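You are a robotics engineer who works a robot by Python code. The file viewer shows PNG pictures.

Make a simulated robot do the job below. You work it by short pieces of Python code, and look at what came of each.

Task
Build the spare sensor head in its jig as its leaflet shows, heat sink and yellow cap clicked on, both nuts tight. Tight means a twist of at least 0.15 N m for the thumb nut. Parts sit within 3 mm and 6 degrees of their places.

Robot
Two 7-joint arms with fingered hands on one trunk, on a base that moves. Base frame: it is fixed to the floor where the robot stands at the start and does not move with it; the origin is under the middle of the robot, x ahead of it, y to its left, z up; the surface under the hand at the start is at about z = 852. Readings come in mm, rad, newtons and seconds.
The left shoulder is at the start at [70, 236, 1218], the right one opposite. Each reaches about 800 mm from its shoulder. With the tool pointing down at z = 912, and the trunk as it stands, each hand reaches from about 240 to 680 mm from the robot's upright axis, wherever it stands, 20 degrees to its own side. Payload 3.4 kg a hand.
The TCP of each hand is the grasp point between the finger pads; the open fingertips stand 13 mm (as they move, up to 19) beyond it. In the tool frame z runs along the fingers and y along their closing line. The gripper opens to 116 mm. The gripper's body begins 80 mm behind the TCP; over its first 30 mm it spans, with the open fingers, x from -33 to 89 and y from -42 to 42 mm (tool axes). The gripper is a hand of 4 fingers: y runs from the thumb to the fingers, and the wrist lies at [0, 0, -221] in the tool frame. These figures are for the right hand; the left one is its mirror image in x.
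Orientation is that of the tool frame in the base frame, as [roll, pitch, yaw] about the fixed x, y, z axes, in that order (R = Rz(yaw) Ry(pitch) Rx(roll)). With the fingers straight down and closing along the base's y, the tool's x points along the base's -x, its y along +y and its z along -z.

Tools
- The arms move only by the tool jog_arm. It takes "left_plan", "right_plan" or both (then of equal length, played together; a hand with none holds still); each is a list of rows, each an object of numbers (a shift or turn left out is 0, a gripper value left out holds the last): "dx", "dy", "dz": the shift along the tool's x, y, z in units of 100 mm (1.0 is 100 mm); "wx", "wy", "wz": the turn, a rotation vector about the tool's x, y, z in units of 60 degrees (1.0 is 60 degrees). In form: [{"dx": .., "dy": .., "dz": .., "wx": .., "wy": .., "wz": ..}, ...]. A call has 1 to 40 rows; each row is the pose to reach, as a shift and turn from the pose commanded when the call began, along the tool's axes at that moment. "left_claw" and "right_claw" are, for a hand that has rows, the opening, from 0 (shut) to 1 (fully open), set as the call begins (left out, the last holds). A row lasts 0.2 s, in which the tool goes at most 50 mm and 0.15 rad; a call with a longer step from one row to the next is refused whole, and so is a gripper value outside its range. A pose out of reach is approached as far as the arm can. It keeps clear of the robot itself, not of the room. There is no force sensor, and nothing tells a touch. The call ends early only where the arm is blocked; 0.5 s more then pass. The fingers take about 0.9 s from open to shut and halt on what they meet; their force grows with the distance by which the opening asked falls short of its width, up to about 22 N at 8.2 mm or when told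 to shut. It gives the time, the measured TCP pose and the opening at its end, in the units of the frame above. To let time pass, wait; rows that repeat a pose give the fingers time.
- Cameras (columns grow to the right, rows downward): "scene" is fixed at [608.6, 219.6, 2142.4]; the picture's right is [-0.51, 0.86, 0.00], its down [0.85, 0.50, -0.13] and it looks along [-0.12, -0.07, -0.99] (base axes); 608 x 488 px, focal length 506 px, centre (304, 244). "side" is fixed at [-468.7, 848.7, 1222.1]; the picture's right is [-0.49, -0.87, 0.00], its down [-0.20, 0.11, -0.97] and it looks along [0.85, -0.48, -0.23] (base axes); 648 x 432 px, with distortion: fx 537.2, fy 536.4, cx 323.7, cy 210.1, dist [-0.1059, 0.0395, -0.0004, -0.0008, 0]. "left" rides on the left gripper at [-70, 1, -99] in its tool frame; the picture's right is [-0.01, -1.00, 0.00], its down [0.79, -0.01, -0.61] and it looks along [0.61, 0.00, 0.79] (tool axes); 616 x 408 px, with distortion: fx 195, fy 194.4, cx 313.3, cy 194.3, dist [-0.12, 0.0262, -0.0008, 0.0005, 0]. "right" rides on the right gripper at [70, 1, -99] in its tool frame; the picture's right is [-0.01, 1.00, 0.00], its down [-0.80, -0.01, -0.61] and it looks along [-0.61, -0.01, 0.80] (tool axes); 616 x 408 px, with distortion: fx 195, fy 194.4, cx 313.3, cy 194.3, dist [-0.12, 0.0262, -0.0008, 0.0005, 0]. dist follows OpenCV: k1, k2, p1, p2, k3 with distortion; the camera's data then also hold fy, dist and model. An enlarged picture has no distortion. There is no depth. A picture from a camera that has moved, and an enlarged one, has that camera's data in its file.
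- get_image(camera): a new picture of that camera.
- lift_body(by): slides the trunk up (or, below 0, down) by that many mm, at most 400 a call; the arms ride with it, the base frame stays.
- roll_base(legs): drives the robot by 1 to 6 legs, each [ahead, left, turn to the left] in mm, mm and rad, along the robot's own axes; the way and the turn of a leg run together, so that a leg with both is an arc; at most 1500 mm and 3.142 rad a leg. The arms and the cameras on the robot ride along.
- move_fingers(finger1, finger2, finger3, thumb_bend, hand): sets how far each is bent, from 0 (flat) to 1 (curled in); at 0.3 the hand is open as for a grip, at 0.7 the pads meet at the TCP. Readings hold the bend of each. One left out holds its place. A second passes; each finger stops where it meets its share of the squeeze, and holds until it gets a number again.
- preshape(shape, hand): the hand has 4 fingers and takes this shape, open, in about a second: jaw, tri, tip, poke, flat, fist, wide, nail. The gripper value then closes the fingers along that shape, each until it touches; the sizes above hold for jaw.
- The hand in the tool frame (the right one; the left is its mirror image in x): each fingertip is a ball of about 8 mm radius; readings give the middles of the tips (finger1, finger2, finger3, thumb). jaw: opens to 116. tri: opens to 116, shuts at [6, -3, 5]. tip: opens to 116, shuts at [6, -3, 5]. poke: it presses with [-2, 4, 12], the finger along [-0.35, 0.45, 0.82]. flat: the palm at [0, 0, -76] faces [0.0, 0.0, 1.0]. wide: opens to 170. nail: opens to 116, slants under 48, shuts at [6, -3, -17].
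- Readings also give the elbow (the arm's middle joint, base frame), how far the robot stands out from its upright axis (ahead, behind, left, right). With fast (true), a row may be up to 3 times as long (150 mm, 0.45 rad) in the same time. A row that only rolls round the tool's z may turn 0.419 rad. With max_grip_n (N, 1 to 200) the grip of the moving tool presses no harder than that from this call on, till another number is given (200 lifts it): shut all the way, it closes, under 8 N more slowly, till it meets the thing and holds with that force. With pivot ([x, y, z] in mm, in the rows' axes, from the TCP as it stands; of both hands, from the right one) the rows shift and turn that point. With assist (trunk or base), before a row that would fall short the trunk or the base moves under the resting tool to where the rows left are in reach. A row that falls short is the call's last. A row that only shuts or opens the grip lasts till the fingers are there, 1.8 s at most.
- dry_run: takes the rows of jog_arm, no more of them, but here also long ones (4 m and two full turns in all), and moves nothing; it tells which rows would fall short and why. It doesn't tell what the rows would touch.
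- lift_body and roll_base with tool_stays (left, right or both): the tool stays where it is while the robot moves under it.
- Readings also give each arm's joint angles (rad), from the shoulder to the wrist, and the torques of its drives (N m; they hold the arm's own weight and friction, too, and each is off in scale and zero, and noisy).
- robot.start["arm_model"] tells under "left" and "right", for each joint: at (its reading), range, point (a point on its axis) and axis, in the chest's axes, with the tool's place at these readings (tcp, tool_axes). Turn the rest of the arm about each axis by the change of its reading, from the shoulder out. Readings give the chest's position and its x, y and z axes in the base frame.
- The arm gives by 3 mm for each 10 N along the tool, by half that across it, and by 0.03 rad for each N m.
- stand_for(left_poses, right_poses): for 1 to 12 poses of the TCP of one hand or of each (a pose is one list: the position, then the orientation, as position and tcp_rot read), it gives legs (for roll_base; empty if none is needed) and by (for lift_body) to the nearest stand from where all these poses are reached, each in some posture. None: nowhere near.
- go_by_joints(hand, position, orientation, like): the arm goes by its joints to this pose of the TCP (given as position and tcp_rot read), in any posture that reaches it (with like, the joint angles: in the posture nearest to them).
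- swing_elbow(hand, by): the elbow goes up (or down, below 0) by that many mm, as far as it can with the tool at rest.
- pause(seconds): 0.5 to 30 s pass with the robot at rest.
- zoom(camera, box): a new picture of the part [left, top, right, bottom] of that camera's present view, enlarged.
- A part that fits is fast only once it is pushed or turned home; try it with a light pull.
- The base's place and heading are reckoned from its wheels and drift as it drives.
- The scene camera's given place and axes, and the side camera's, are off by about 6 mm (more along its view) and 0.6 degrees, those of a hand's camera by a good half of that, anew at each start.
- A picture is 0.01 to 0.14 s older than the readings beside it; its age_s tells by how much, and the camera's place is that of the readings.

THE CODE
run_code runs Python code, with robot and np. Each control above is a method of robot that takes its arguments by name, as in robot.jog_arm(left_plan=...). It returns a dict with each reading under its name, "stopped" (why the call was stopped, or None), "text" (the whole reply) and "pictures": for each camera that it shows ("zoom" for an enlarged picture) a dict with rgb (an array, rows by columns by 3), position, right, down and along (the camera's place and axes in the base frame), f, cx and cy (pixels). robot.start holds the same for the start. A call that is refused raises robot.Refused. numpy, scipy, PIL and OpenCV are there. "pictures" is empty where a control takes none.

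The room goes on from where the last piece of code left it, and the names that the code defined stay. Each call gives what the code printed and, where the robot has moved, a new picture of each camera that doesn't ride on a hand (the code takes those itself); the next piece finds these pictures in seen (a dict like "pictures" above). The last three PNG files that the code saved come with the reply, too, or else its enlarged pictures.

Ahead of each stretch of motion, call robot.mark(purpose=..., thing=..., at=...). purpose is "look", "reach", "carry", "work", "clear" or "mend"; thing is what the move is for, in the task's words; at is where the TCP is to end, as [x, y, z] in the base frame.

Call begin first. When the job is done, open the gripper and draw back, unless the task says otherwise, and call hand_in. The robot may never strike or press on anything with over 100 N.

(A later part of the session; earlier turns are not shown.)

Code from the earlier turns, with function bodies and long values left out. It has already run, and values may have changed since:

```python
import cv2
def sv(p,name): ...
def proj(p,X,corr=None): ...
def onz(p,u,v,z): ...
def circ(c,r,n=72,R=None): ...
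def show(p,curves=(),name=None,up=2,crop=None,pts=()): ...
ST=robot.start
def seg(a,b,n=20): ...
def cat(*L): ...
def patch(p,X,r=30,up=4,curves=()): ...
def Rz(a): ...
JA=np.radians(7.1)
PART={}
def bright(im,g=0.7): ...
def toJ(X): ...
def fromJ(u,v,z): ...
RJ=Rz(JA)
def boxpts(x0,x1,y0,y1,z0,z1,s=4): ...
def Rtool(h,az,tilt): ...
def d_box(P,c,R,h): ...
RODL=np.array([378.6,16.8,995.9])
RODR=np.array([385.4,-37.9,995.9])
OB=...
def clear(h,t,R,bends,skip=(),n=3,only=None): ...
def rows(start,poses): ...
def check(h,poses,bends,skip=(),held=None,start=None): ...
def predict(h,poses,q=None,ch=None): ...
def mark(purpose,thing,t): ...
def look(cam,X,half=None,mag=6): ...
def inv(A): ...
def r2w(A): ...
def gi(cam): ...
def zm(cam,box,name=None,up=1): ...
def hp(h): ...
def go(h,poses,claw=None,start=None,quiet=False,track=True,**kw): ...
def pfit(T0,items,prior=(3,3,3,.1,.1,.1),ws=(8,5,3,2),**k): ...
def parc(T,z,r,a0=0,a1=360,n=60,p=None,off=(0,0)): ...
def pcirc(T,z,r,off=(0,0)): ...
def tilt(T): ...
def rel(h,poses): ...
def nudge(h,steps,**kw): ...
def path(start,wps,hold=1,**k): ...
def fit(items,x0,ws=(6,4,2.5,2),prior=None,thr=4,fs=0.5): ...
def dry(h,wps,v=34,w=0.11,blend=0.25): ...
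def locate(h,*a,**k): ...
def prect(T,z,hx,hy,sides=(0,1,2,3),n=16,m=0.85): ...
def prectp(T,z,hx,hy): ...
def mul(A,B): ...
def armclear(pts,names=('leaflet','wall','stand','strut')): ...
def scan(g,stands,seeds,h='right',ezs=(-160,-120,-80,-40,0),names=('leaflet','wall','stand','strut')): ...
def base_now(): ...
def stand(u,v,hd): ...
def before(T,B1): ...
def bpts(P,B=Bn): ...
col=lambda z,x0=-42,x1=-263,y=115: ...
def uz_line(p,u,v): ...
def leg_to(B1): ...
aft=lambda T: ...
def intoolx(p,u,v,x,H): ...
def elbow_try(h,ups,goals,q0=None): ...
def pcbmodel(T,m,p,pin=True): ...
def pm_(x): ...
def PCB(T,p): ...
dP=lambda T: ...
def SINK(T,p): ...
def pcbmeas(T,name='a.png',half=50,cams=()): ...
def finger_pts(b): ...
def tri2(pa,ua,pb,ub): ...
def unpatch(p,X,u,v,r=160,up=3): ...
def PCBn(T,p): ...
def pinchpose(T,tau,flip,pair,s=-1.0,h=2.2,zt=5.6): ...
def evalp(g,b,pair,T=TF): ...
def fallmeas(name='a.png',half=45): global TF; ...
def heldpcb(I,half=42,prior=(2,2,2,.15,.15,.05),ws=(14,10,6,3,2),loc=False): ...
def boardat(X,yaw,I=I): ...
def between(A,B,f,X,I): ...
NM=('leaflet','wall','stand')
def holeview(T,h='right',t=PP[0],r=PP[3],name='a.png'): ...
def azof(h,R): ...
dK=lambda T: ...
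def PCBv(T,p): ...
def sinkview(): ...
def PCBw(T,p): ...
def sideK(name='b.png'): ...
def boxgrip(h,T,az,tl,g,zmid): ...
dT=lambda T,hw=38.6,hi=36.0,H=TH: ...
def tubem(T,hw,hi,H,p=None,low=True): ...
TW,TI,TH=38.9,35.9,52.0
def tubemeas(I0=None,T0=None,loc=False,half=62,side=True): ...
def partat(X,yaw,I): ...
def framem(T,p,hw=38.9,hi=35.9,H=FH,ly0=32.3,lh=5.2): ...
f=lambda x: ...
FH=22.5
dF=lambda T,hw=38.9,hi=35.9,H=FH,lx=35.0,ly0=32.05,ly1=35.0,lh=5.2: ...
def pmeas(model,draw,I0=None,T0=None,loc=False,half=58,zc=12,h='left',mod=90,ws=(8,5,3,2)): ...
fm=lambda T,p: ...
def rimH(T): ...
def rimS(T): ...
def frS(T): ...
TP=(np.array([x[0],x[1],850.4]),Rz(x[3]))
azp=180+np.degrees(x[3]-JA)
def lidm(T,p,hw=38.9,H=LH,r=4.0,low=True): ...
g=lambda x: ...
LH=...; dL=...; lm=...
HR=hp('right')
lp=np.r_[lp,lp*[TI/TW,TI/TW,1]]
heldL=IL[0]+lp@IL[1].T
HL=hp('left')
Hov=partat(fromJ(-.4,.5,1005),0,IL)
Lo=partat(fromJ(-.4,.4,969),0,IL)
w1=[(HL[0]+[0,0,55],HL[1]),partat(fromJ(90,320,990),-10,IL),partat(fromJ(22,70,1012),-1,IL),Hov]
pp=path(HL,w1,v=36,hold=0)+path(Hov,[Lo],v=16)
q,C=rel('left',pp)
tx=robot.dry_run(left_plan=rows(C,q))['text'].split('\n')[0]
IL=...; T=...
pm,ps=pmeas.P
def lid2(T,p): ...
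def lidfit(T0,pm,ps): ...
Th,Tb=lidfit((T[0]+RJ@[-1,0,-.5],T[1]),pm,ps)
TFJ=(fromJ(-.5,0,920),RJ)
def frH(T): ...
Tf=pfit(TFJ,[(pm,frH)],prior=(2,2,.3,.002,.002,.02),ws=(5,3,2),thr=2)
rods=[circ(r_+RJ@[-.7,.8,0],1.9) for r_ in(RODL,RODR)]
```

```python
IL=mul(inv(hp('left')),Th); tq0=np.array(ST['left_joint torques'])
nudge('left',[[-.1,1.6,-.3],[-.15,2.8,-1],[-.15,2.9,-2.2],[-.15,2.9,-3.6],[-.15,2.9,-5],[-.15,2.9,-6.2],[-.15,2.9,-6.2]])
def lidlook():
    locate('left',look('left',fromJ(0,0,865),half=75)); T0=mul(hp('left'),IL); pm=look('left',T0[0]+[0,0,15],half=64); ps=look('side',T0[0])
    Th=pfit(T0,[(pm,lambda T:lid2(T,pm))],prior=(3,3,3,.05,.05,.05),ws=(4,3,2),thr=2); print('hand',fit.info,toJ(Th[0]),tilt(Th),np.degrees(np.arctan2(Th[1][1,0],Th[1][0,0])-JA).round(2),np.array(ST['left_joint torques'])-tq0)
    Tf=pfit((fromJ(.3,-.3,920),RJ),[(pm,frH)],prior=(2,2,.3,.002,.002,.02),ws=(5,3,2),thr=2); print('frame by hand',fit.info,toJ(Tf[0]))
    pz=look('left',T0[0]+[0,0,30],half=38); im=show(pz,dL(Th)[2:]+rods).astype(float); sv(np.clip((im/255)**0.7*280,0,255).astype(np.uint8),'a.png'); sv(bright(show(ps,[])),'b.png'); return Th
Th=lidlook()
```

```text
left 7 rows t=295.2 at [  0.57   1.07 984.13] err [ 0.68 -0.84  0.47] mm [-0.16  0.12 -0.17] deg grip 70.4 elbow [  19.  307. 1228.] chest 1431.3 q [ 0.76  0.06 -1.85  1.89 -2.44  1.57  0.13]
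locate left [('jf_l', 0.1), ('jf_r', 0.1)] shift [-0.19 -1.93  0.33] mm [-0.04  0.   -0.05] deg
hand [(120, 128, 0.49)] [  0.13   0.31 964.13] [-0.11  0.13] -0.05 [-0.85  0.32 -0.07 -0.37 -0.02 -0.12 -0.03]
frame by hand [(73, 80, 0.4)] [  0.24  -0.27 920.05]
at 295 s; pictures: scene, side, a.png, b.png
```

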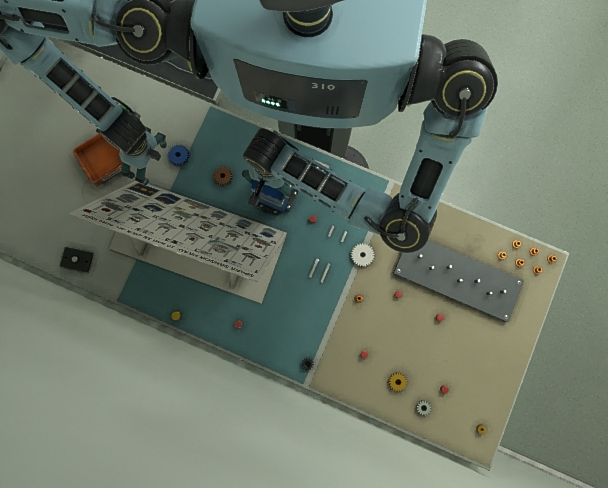

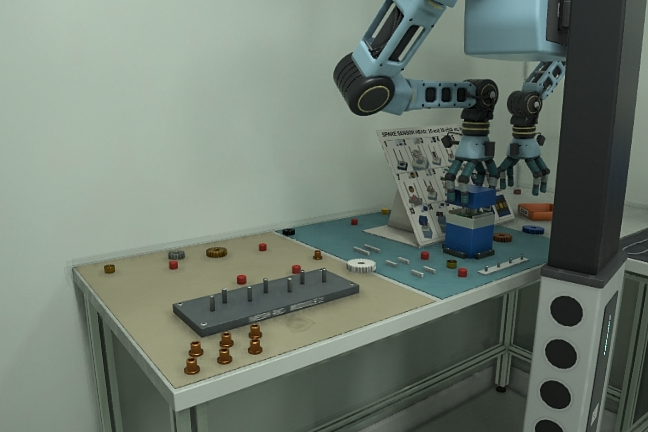

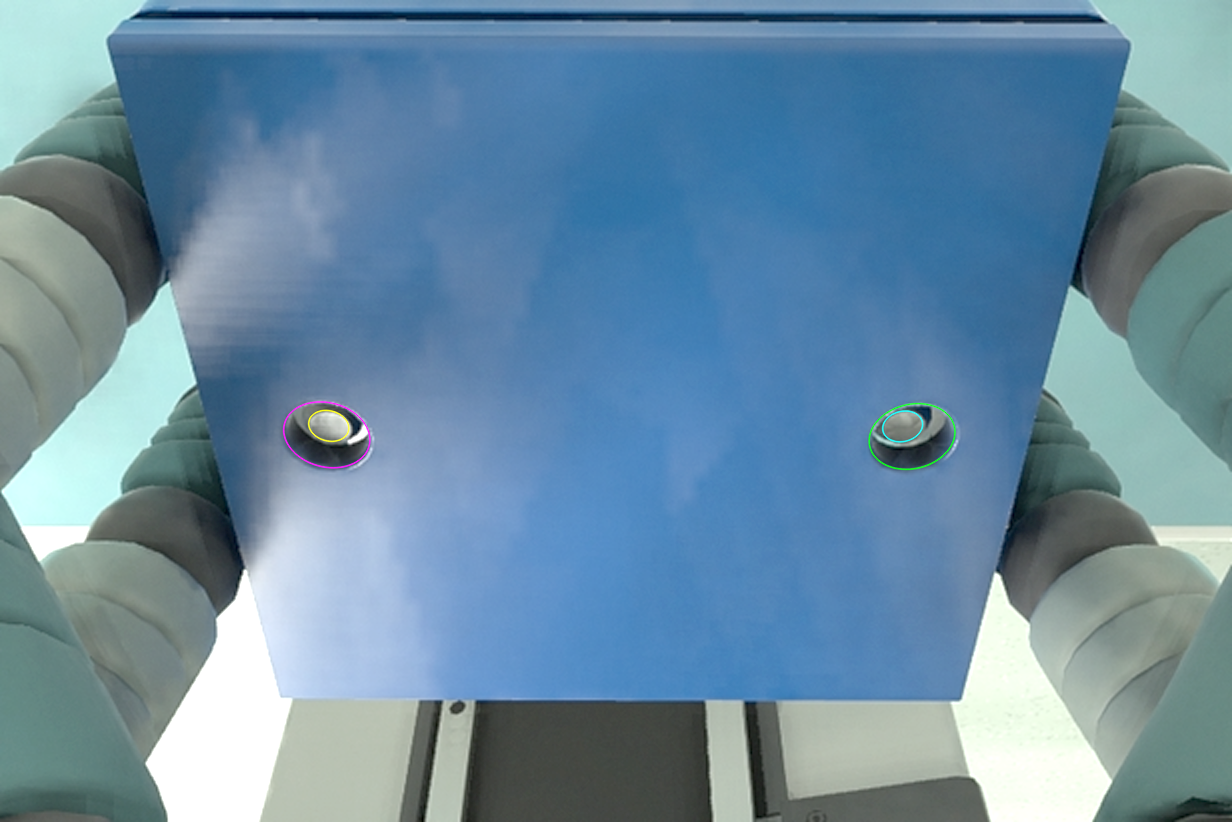

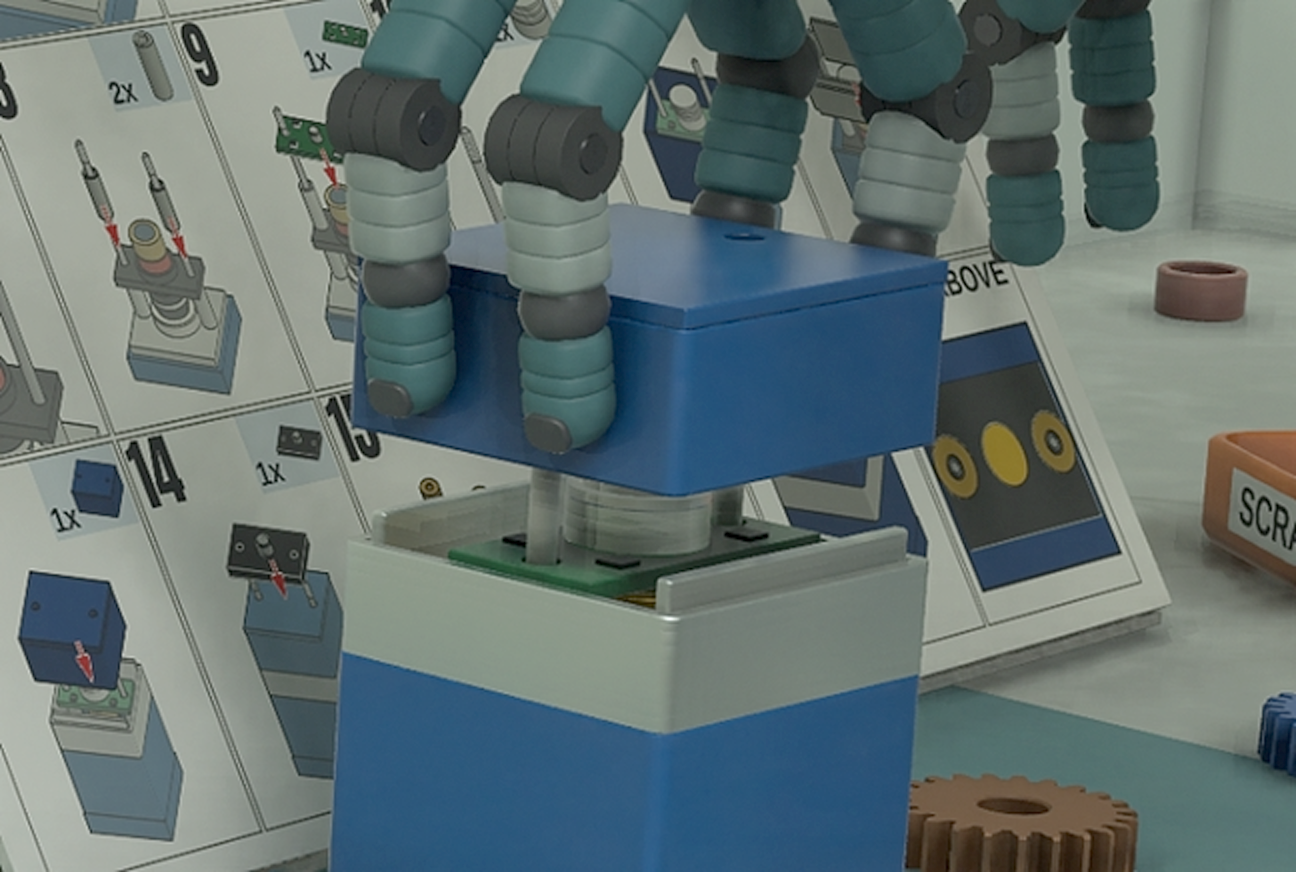

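```python
nudge('left',[[-.2,-.2,-2],[-.3,-.4,-5.5],[-.3,-.5,-9.5],[-.3,-.5,-13],[-.3,-.5,-15.5],[-.3,-.5,-17.3],[-.3,-.5,-19],[-.3,-.5,-20.6],[-.3,-.5,-21.6],[-.3,-.5,-21.6]])
Th=lidlook()
```

```text
left 10 rows t=297.3 at [  0.22   1.95 963.03] err [0.21 0.81 0.68] mm [-0.18  0.11 -0.13] deg grip 70.4 elbow [  14.  306. 1220.] chest 1431.3 q [ 0.74  0.06 -1.88  1.83 -2.46  1.52  0.11]
locate left [('jf_l', 0.1), ('jf_r', 0.1)] shift [-0.38 -1.82  0.32] mm [-0.04  0.   -0.08] deg
hand [(98, 128, 0.45)] [  0.2    1.54 943.7 ] [-0.39  0.34] 0.2 [-0.82 -0.87 -0.21 -0.38  0.03  0.09 -0.03]
frame by hand [(68, 80, 0.36)] [  0.15   0.15 919.86]
at 297 s; pictures: scene, side, a.png, b.png
```

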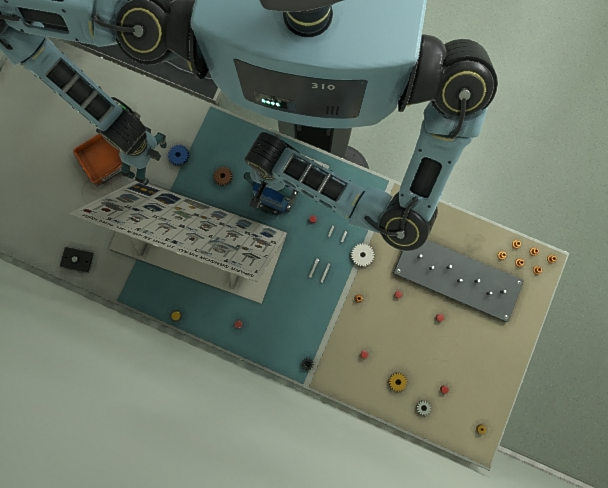

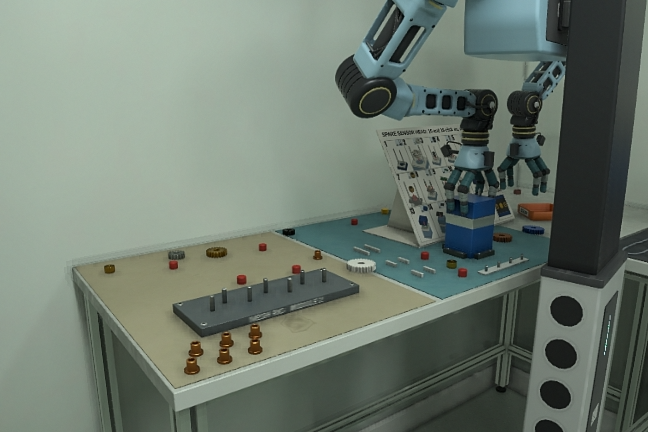

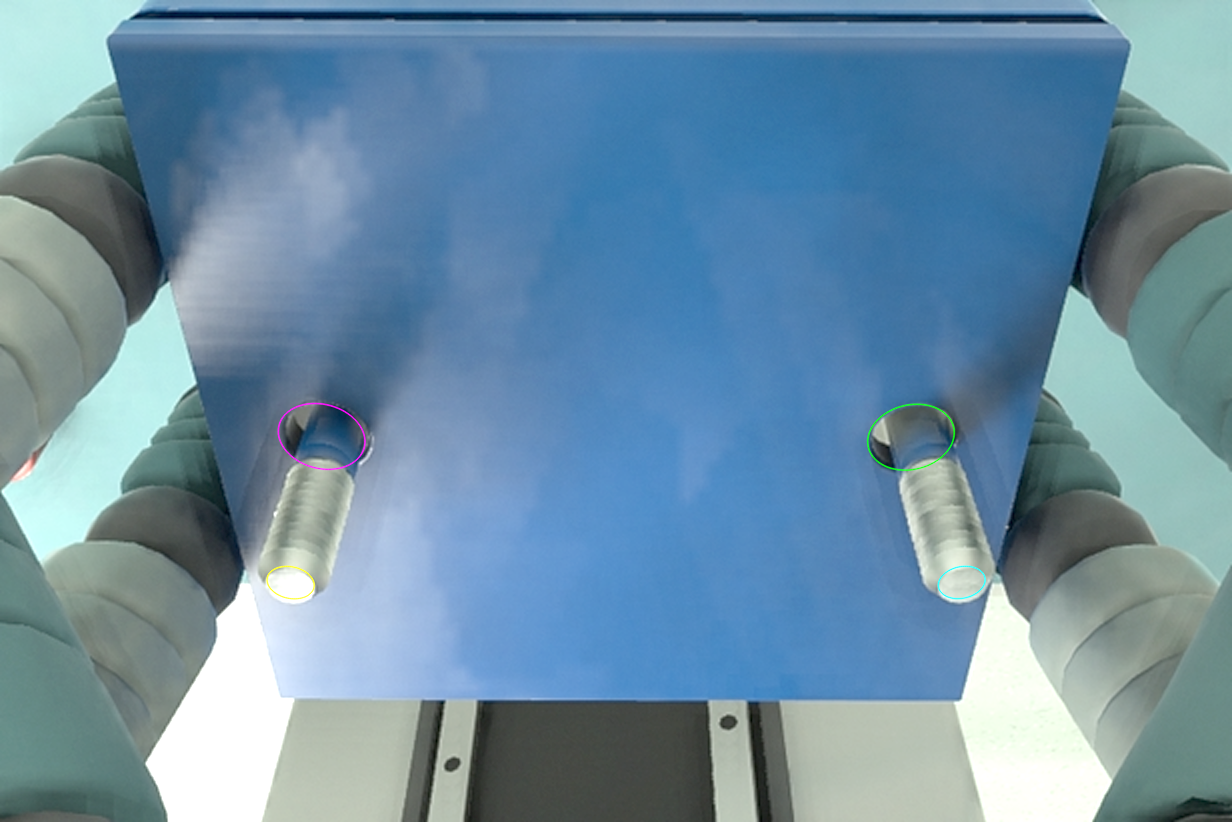

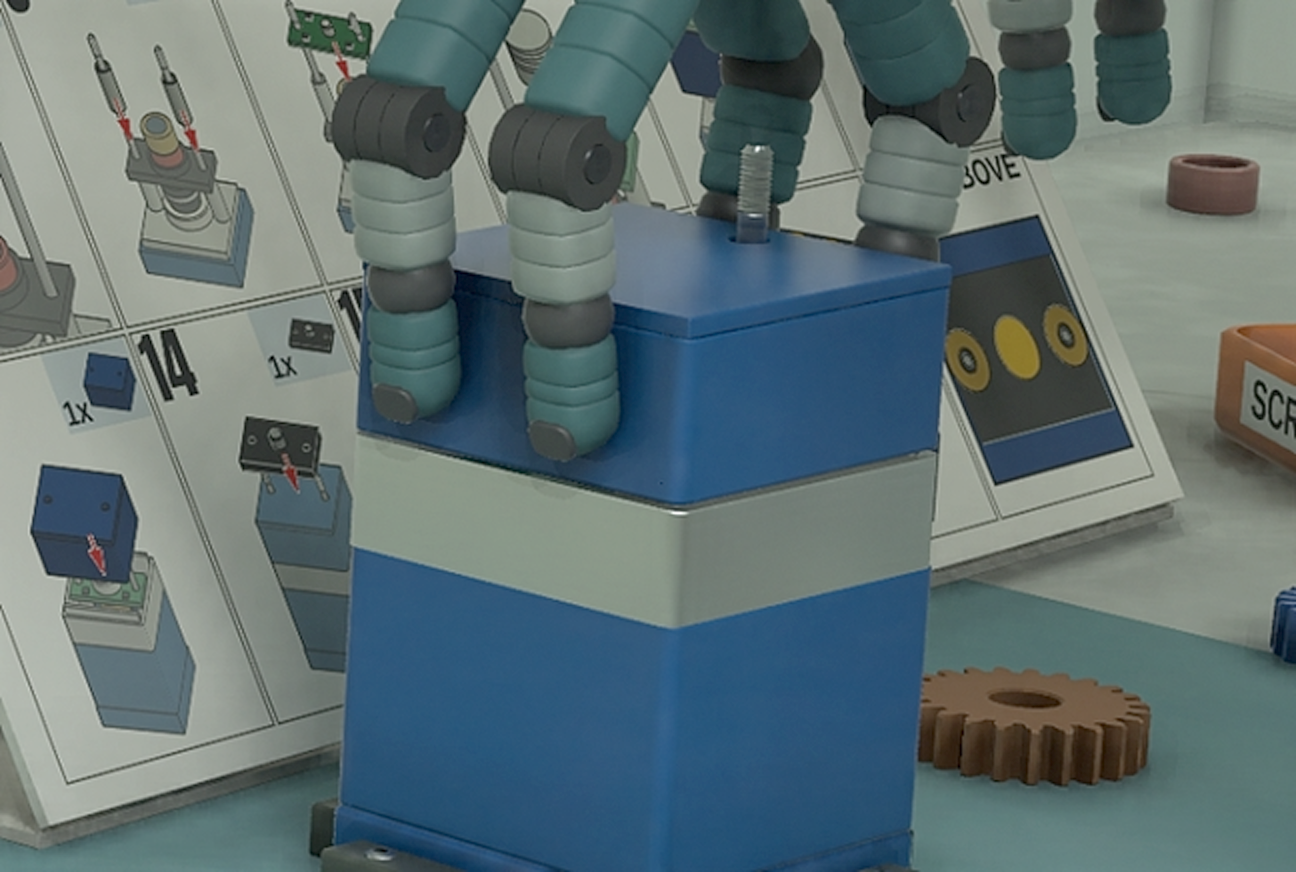

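```python
nudge('left',[[-.2,-.7,-1],[-.3,-1.0,-2.0],[-.3,-1.0,-2.0]])
Th=lidlook()
```

```text
left 3 rows t=298.0 at [ -0.5    0.96 961.72] err [-0.24  0.46  1.02] mm [-0.01  0.04 -0.2 ] deg grip 70.3 elbow [  13.  303. 1223.] chest 1431.3 q [ 0.74  0.05 -1.88  1.82 -2.46  1.52  0.11]
locate left [('jf_l', 0.0), ('jf_r', 0.1)] shift [ 0.55 -2.23  0.23] mm [-0.04 -0.01 -0.04] deg
hand [(109, 128, 0.49)] [ -0.2   -0.05 941.72] [-0.19 -0.05] -0.14 [-1.34 -0.58 -0.29 -0.55  0.03 -0.31 -0.03]
frame by hand [(74, 80, 0.4)] [  0.15   0.18 920.08]
at 298 s; pictures: scene, side, a.png, b.png
```

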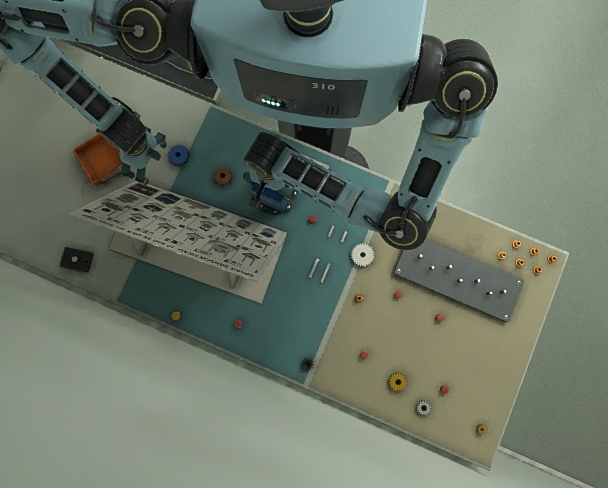

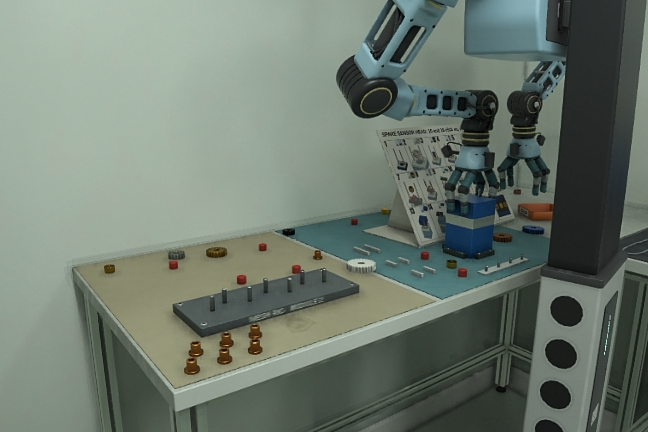

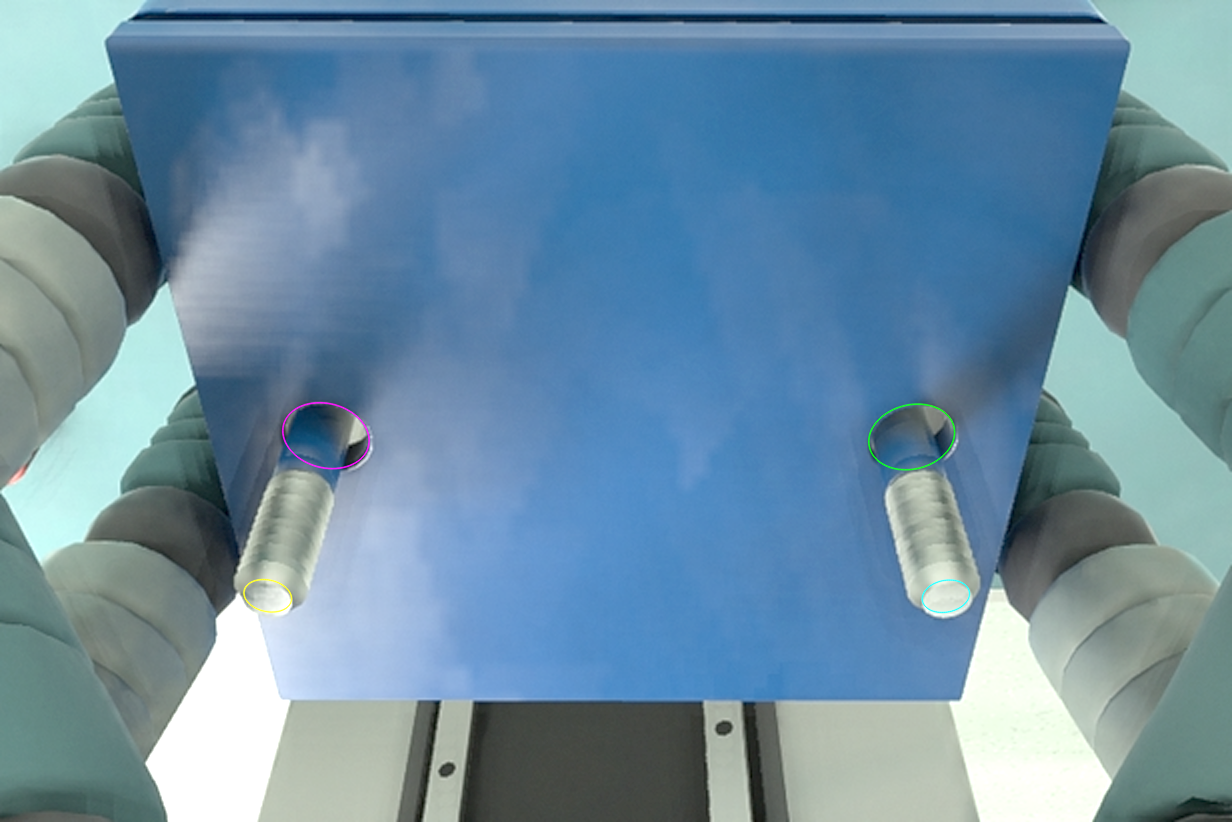

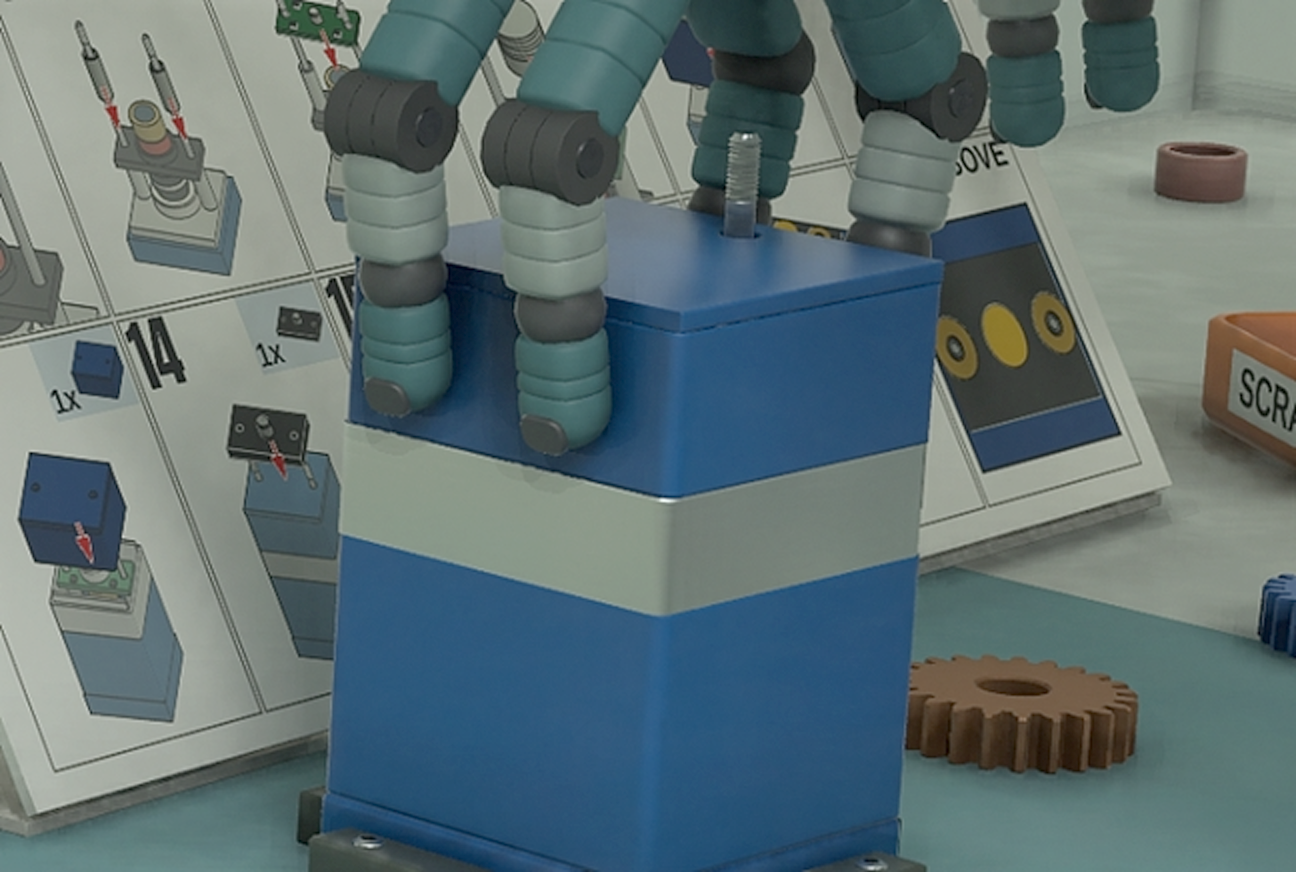

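```python
f=gi('right'); print(proj(f,TP[0]))
sv(bright(cv2.resize(f['rgb'],None,fx=2,fy=2,interpolation=cv2.INTER_CUBIC)),'a.png')
dQ=lambda T,t=8,hx=26,hy=37,rp=7,hp_=8.7:[prectp(T,t,hx,hy),prectp(T,0,hx,hy),pcirc(T,t,3.65,(0,27.5)),pcirc(T,t,3.65,(0,-27.5)),pcirc(T,t+hp_,rp),pcirc(T,t,rp)]
p=look('scene',TP[0],half=40); im=patch(p,TP[0],r=130,up=4).astype(float); sv(np.clip((im/255)**0.5*300,0,255).astype(np.uint8),'b.png')
try:
    p=look('right',TP[0],half=50); im=show(p,[]).astype(float); sv(np.clip((im/255)**0.5*300,0,255).astype(np.uint8),'c.png')
except Exception as e: print(e)
```

```text
[-8.02 38.13]
at 298 s; pictures: a.png, b.png, c.png
```

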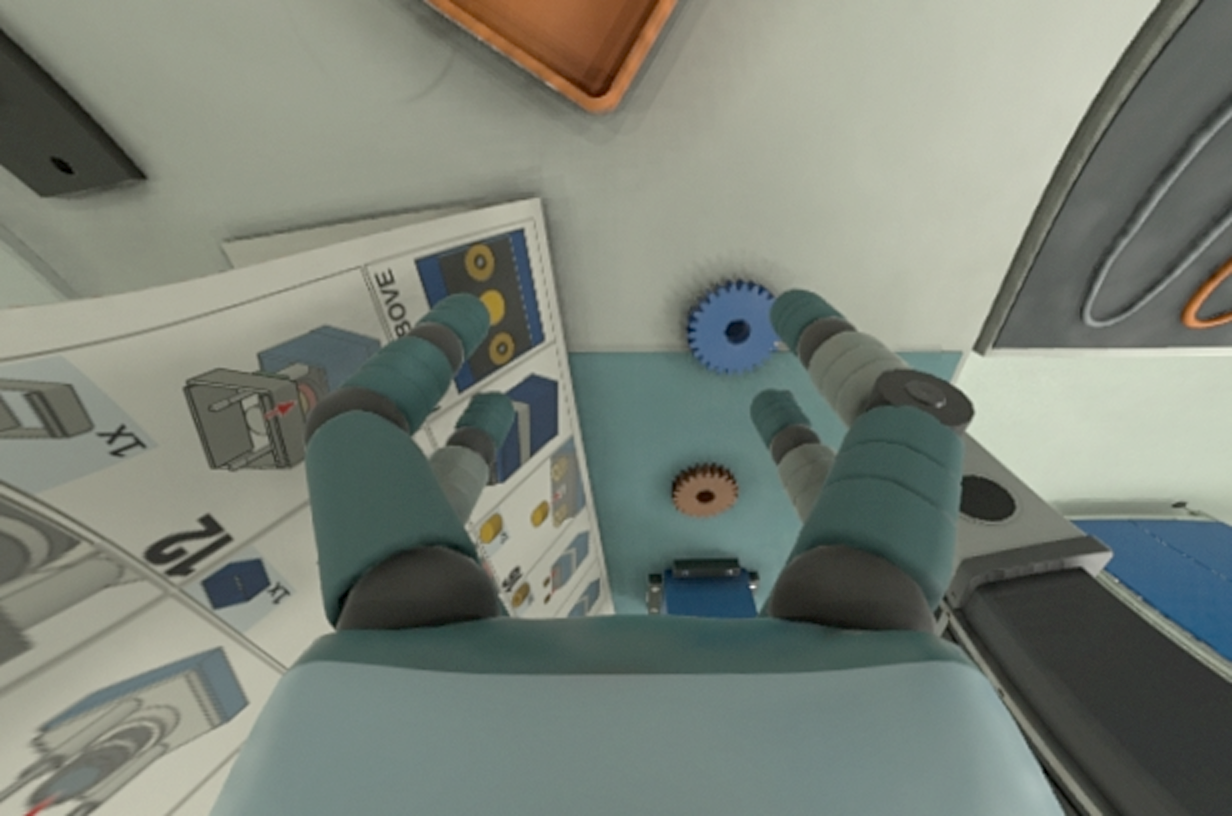

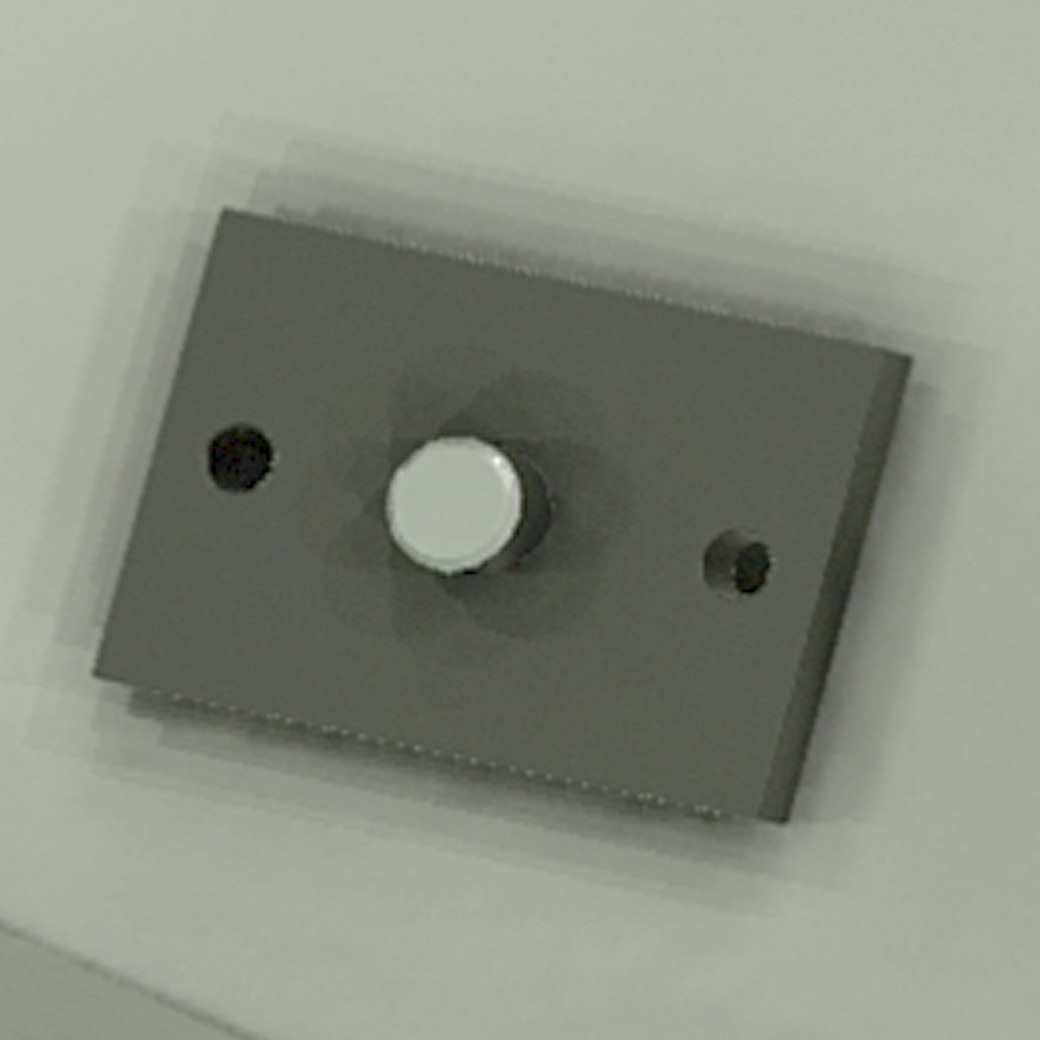

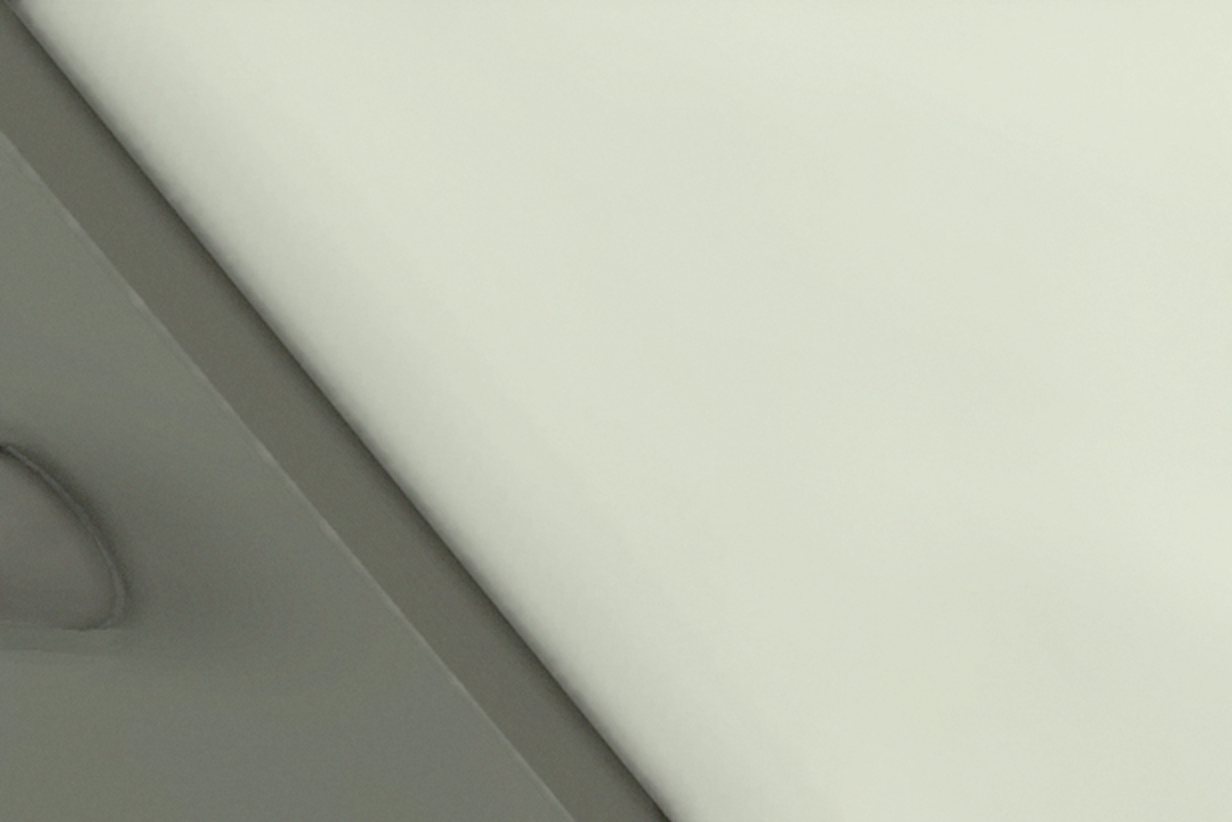

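```python
p=look('scene',TP[0],half=40)
def qT(x): return (np.array([x[0],x[1],850.4]),Rz(x[2]))
def qm(x):
    T=qT(x); t,hx_,hy_,hp_,rp_=x[3:8]
    return cat(prect(T,t,hx_,hy_,n=24),prect(T,0,hx_,hy_,sides=(1,),n=24),parc(T,t,3.7,off=(0,27.5),n=20),parc(T,t,3.7,off=(0,-27.5),n=20),parc(T,t+hp_,rp_,n=40))
xq=fit([(p,qm)],np.r_[PART['plate'][:2],PART['plate'][3],7.5,26,37,8.7,7.2],ws=(3,2,1.5),thr=1.5); print(fit.info,toJ(np.r_[xq[:2],0]),np.degrees(xq[2]-JA),xq[3:])
im=patch(p,TP[0],r=130,up=4,curves=dQ(qT(xq),*xq[[3,4,5,7,6]])).astype(float); sv(np.clip((im/255)**0.5*300,0,255).astype(np.uint8),'b.png')
p2=zm('right',[0,10,120,110]); im=show(p2,[]).astype(float); sv(np.clip((im/255)**0.5*300,0,255).astype(np.uint8),'a.png')
im=show(p2,dQ(qT(xq),*xq[[3,4,5,7,6]])).astype(float); sv(np.clip((im/255)**0.5*300,0,255).astype(np.uint8),'c.png')
```

```text
[(195, 200, 0.27)] [ 364.24 -401.16    0.  ] 11.460745705674082 [ 7.75 25.99 36.92  8.07  7.04]
at 298 s; pictures: b.png, a.png, c.png
```

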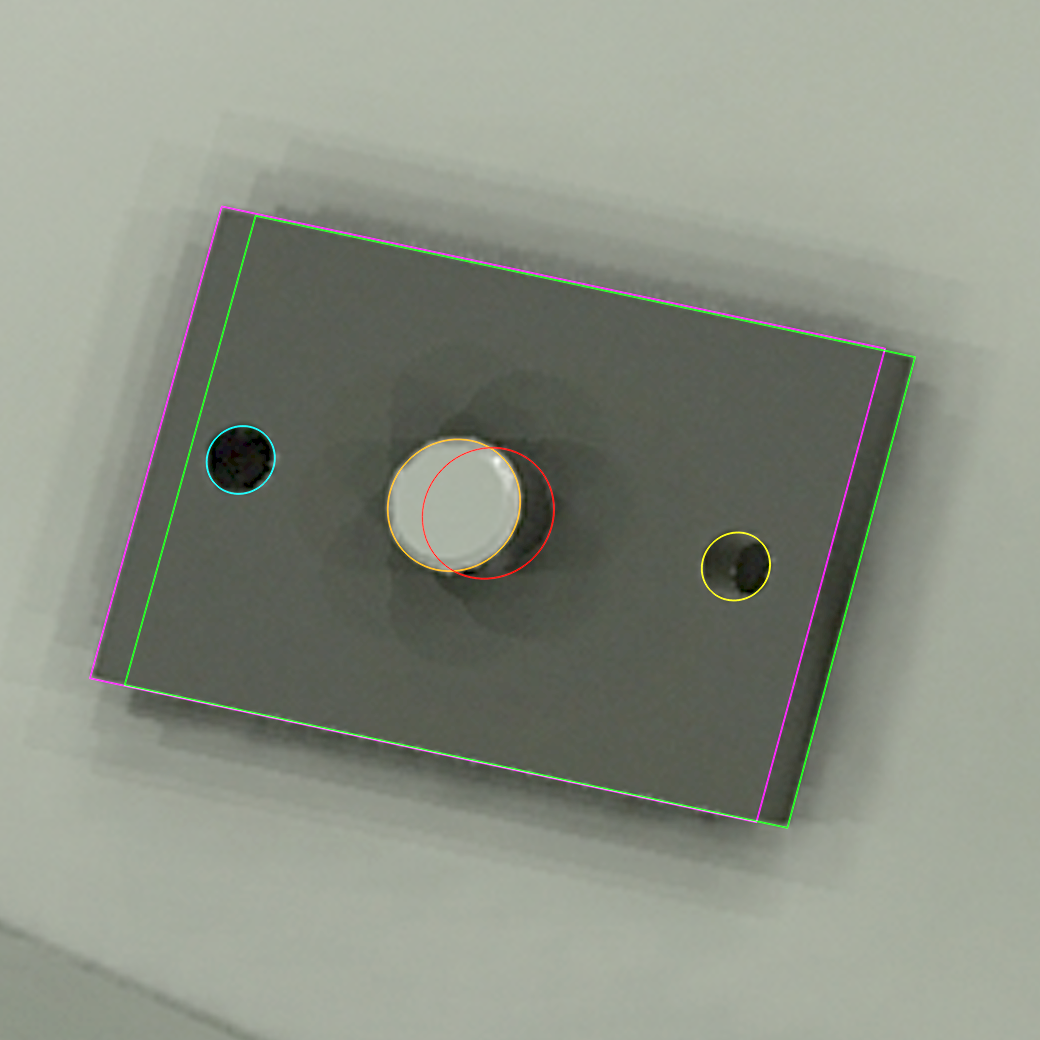

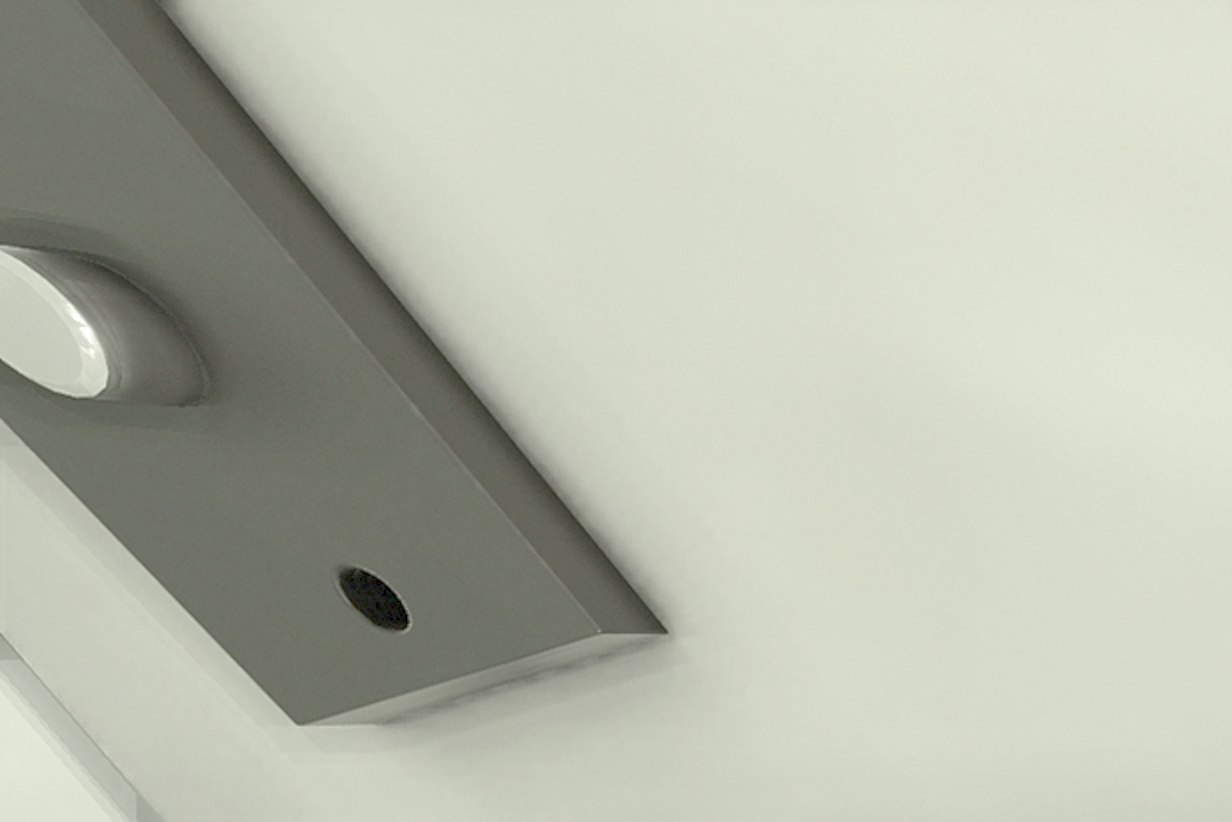

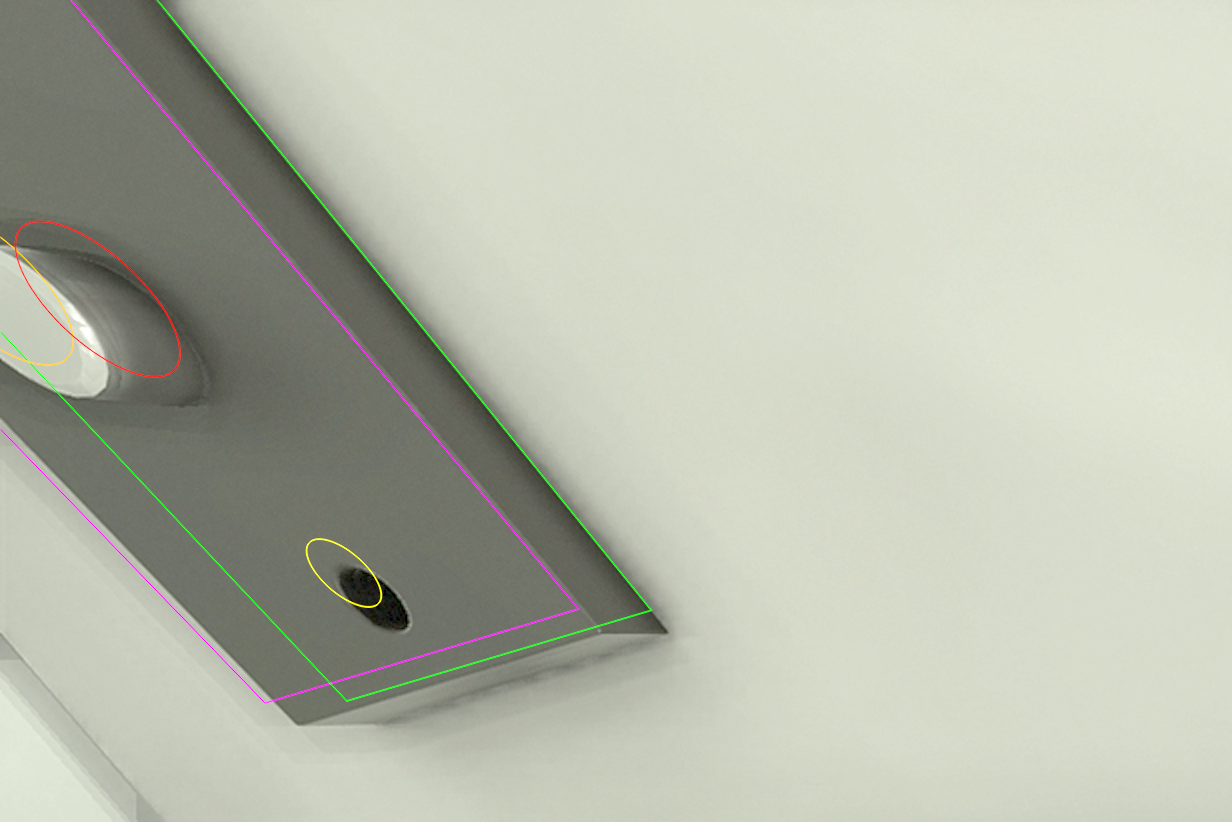

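```python
QT=7.4; TP=qT(xq); TP=(TP[0]+RJ@[0,1.5,0],TP[1]); yq=np.degrees(xq[2]-JA)
OB['tubeJ']=lambda P:d_box(P,fromJ(-0.3,0,922),RJ,np.array([39,39,54.3]))
pp_=zm('scene',[50,100,200,220]); 
tr=[toJ(onz(pp_,q,885)) for q in ([0,0],)] if False else None
sv(bright(cv2.resize(pp_['rgb'],None,fx=2,fy=2,interpolation=cv2.INTER_CUBIC)),'a.png')
HR=hp('right')
for dz in (0,30,60):
    Rp=Rtool('right',yq,0); Gq=(TP[0]+[0,0,8.6+5.2+dz],Rp); preq=(Gq[0]+[0,0,45],Rp)
    wr=[(fromJ(110,-450,975),Rtool('right',65,3)),(fromJ(290,-460,955+dz),Rtool('right',20,0)),preq,Gq]
    print(dz,dry('right',wr,v=48,w=0.148),clear('right',*Gq,[.41]*4,skip=('plate','table')))
    pp=path(HR,wr,v=30); qq,e,pts=predict('right',pp); print('   ',qq,round(e,1),toJ(r2w((pts[3],np.eye(3)))[0]).round(0),armclear(pts-[0,0,dz],NM))
```

```text
0 (16, 'every row is in reach') [(15.8, 'wall', [0.0, 0.0, -221.0]), (28.3, 'stand', [19.0, 51.0, 2.0]), (55.6, 'leaflet', [0.0, 0.0, -221.0])]
    [ 0.85  0.75 -1.81  0.38 -1.01  0.82  1.09] 0.0 [ 147. -312. 1281.] [(144, 'leaflet'), (9, 'leaflet')]
30 (16, 'every row is in reach') [(15.8, 'wall', [0.0, 0.0, -221.0]), (41.0, 'stand', [19.0, 50.0, 5.0]), (52.0, 'leaflet', [0.0, 0.0, -221.0])]
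    [ 0.96  0.94 -1.85  0.72 -1.18  0.8   1.29] 0.0 [ 142. -354. 1319.] [(156, 'leaflet'), (19, 'leaflet')]
60 (16, 'every row is in reach') [(15.8, 'wall', [0.0, 0.0, -221.0]), (56.2, 'leaflet', [0.0, 0.0, -221.0]), (64.6, 'stand', [19.0, 50.0, 5.0])]
    [ 1.03  1.06 -1.83  0.91 -1.3   0.84  1.39] 0.0 [ 133. -377. 1343.] [(159, 'leaflet'), (23, 'leaflet')]
at 298 s; pictures: scene, side, a.png
```

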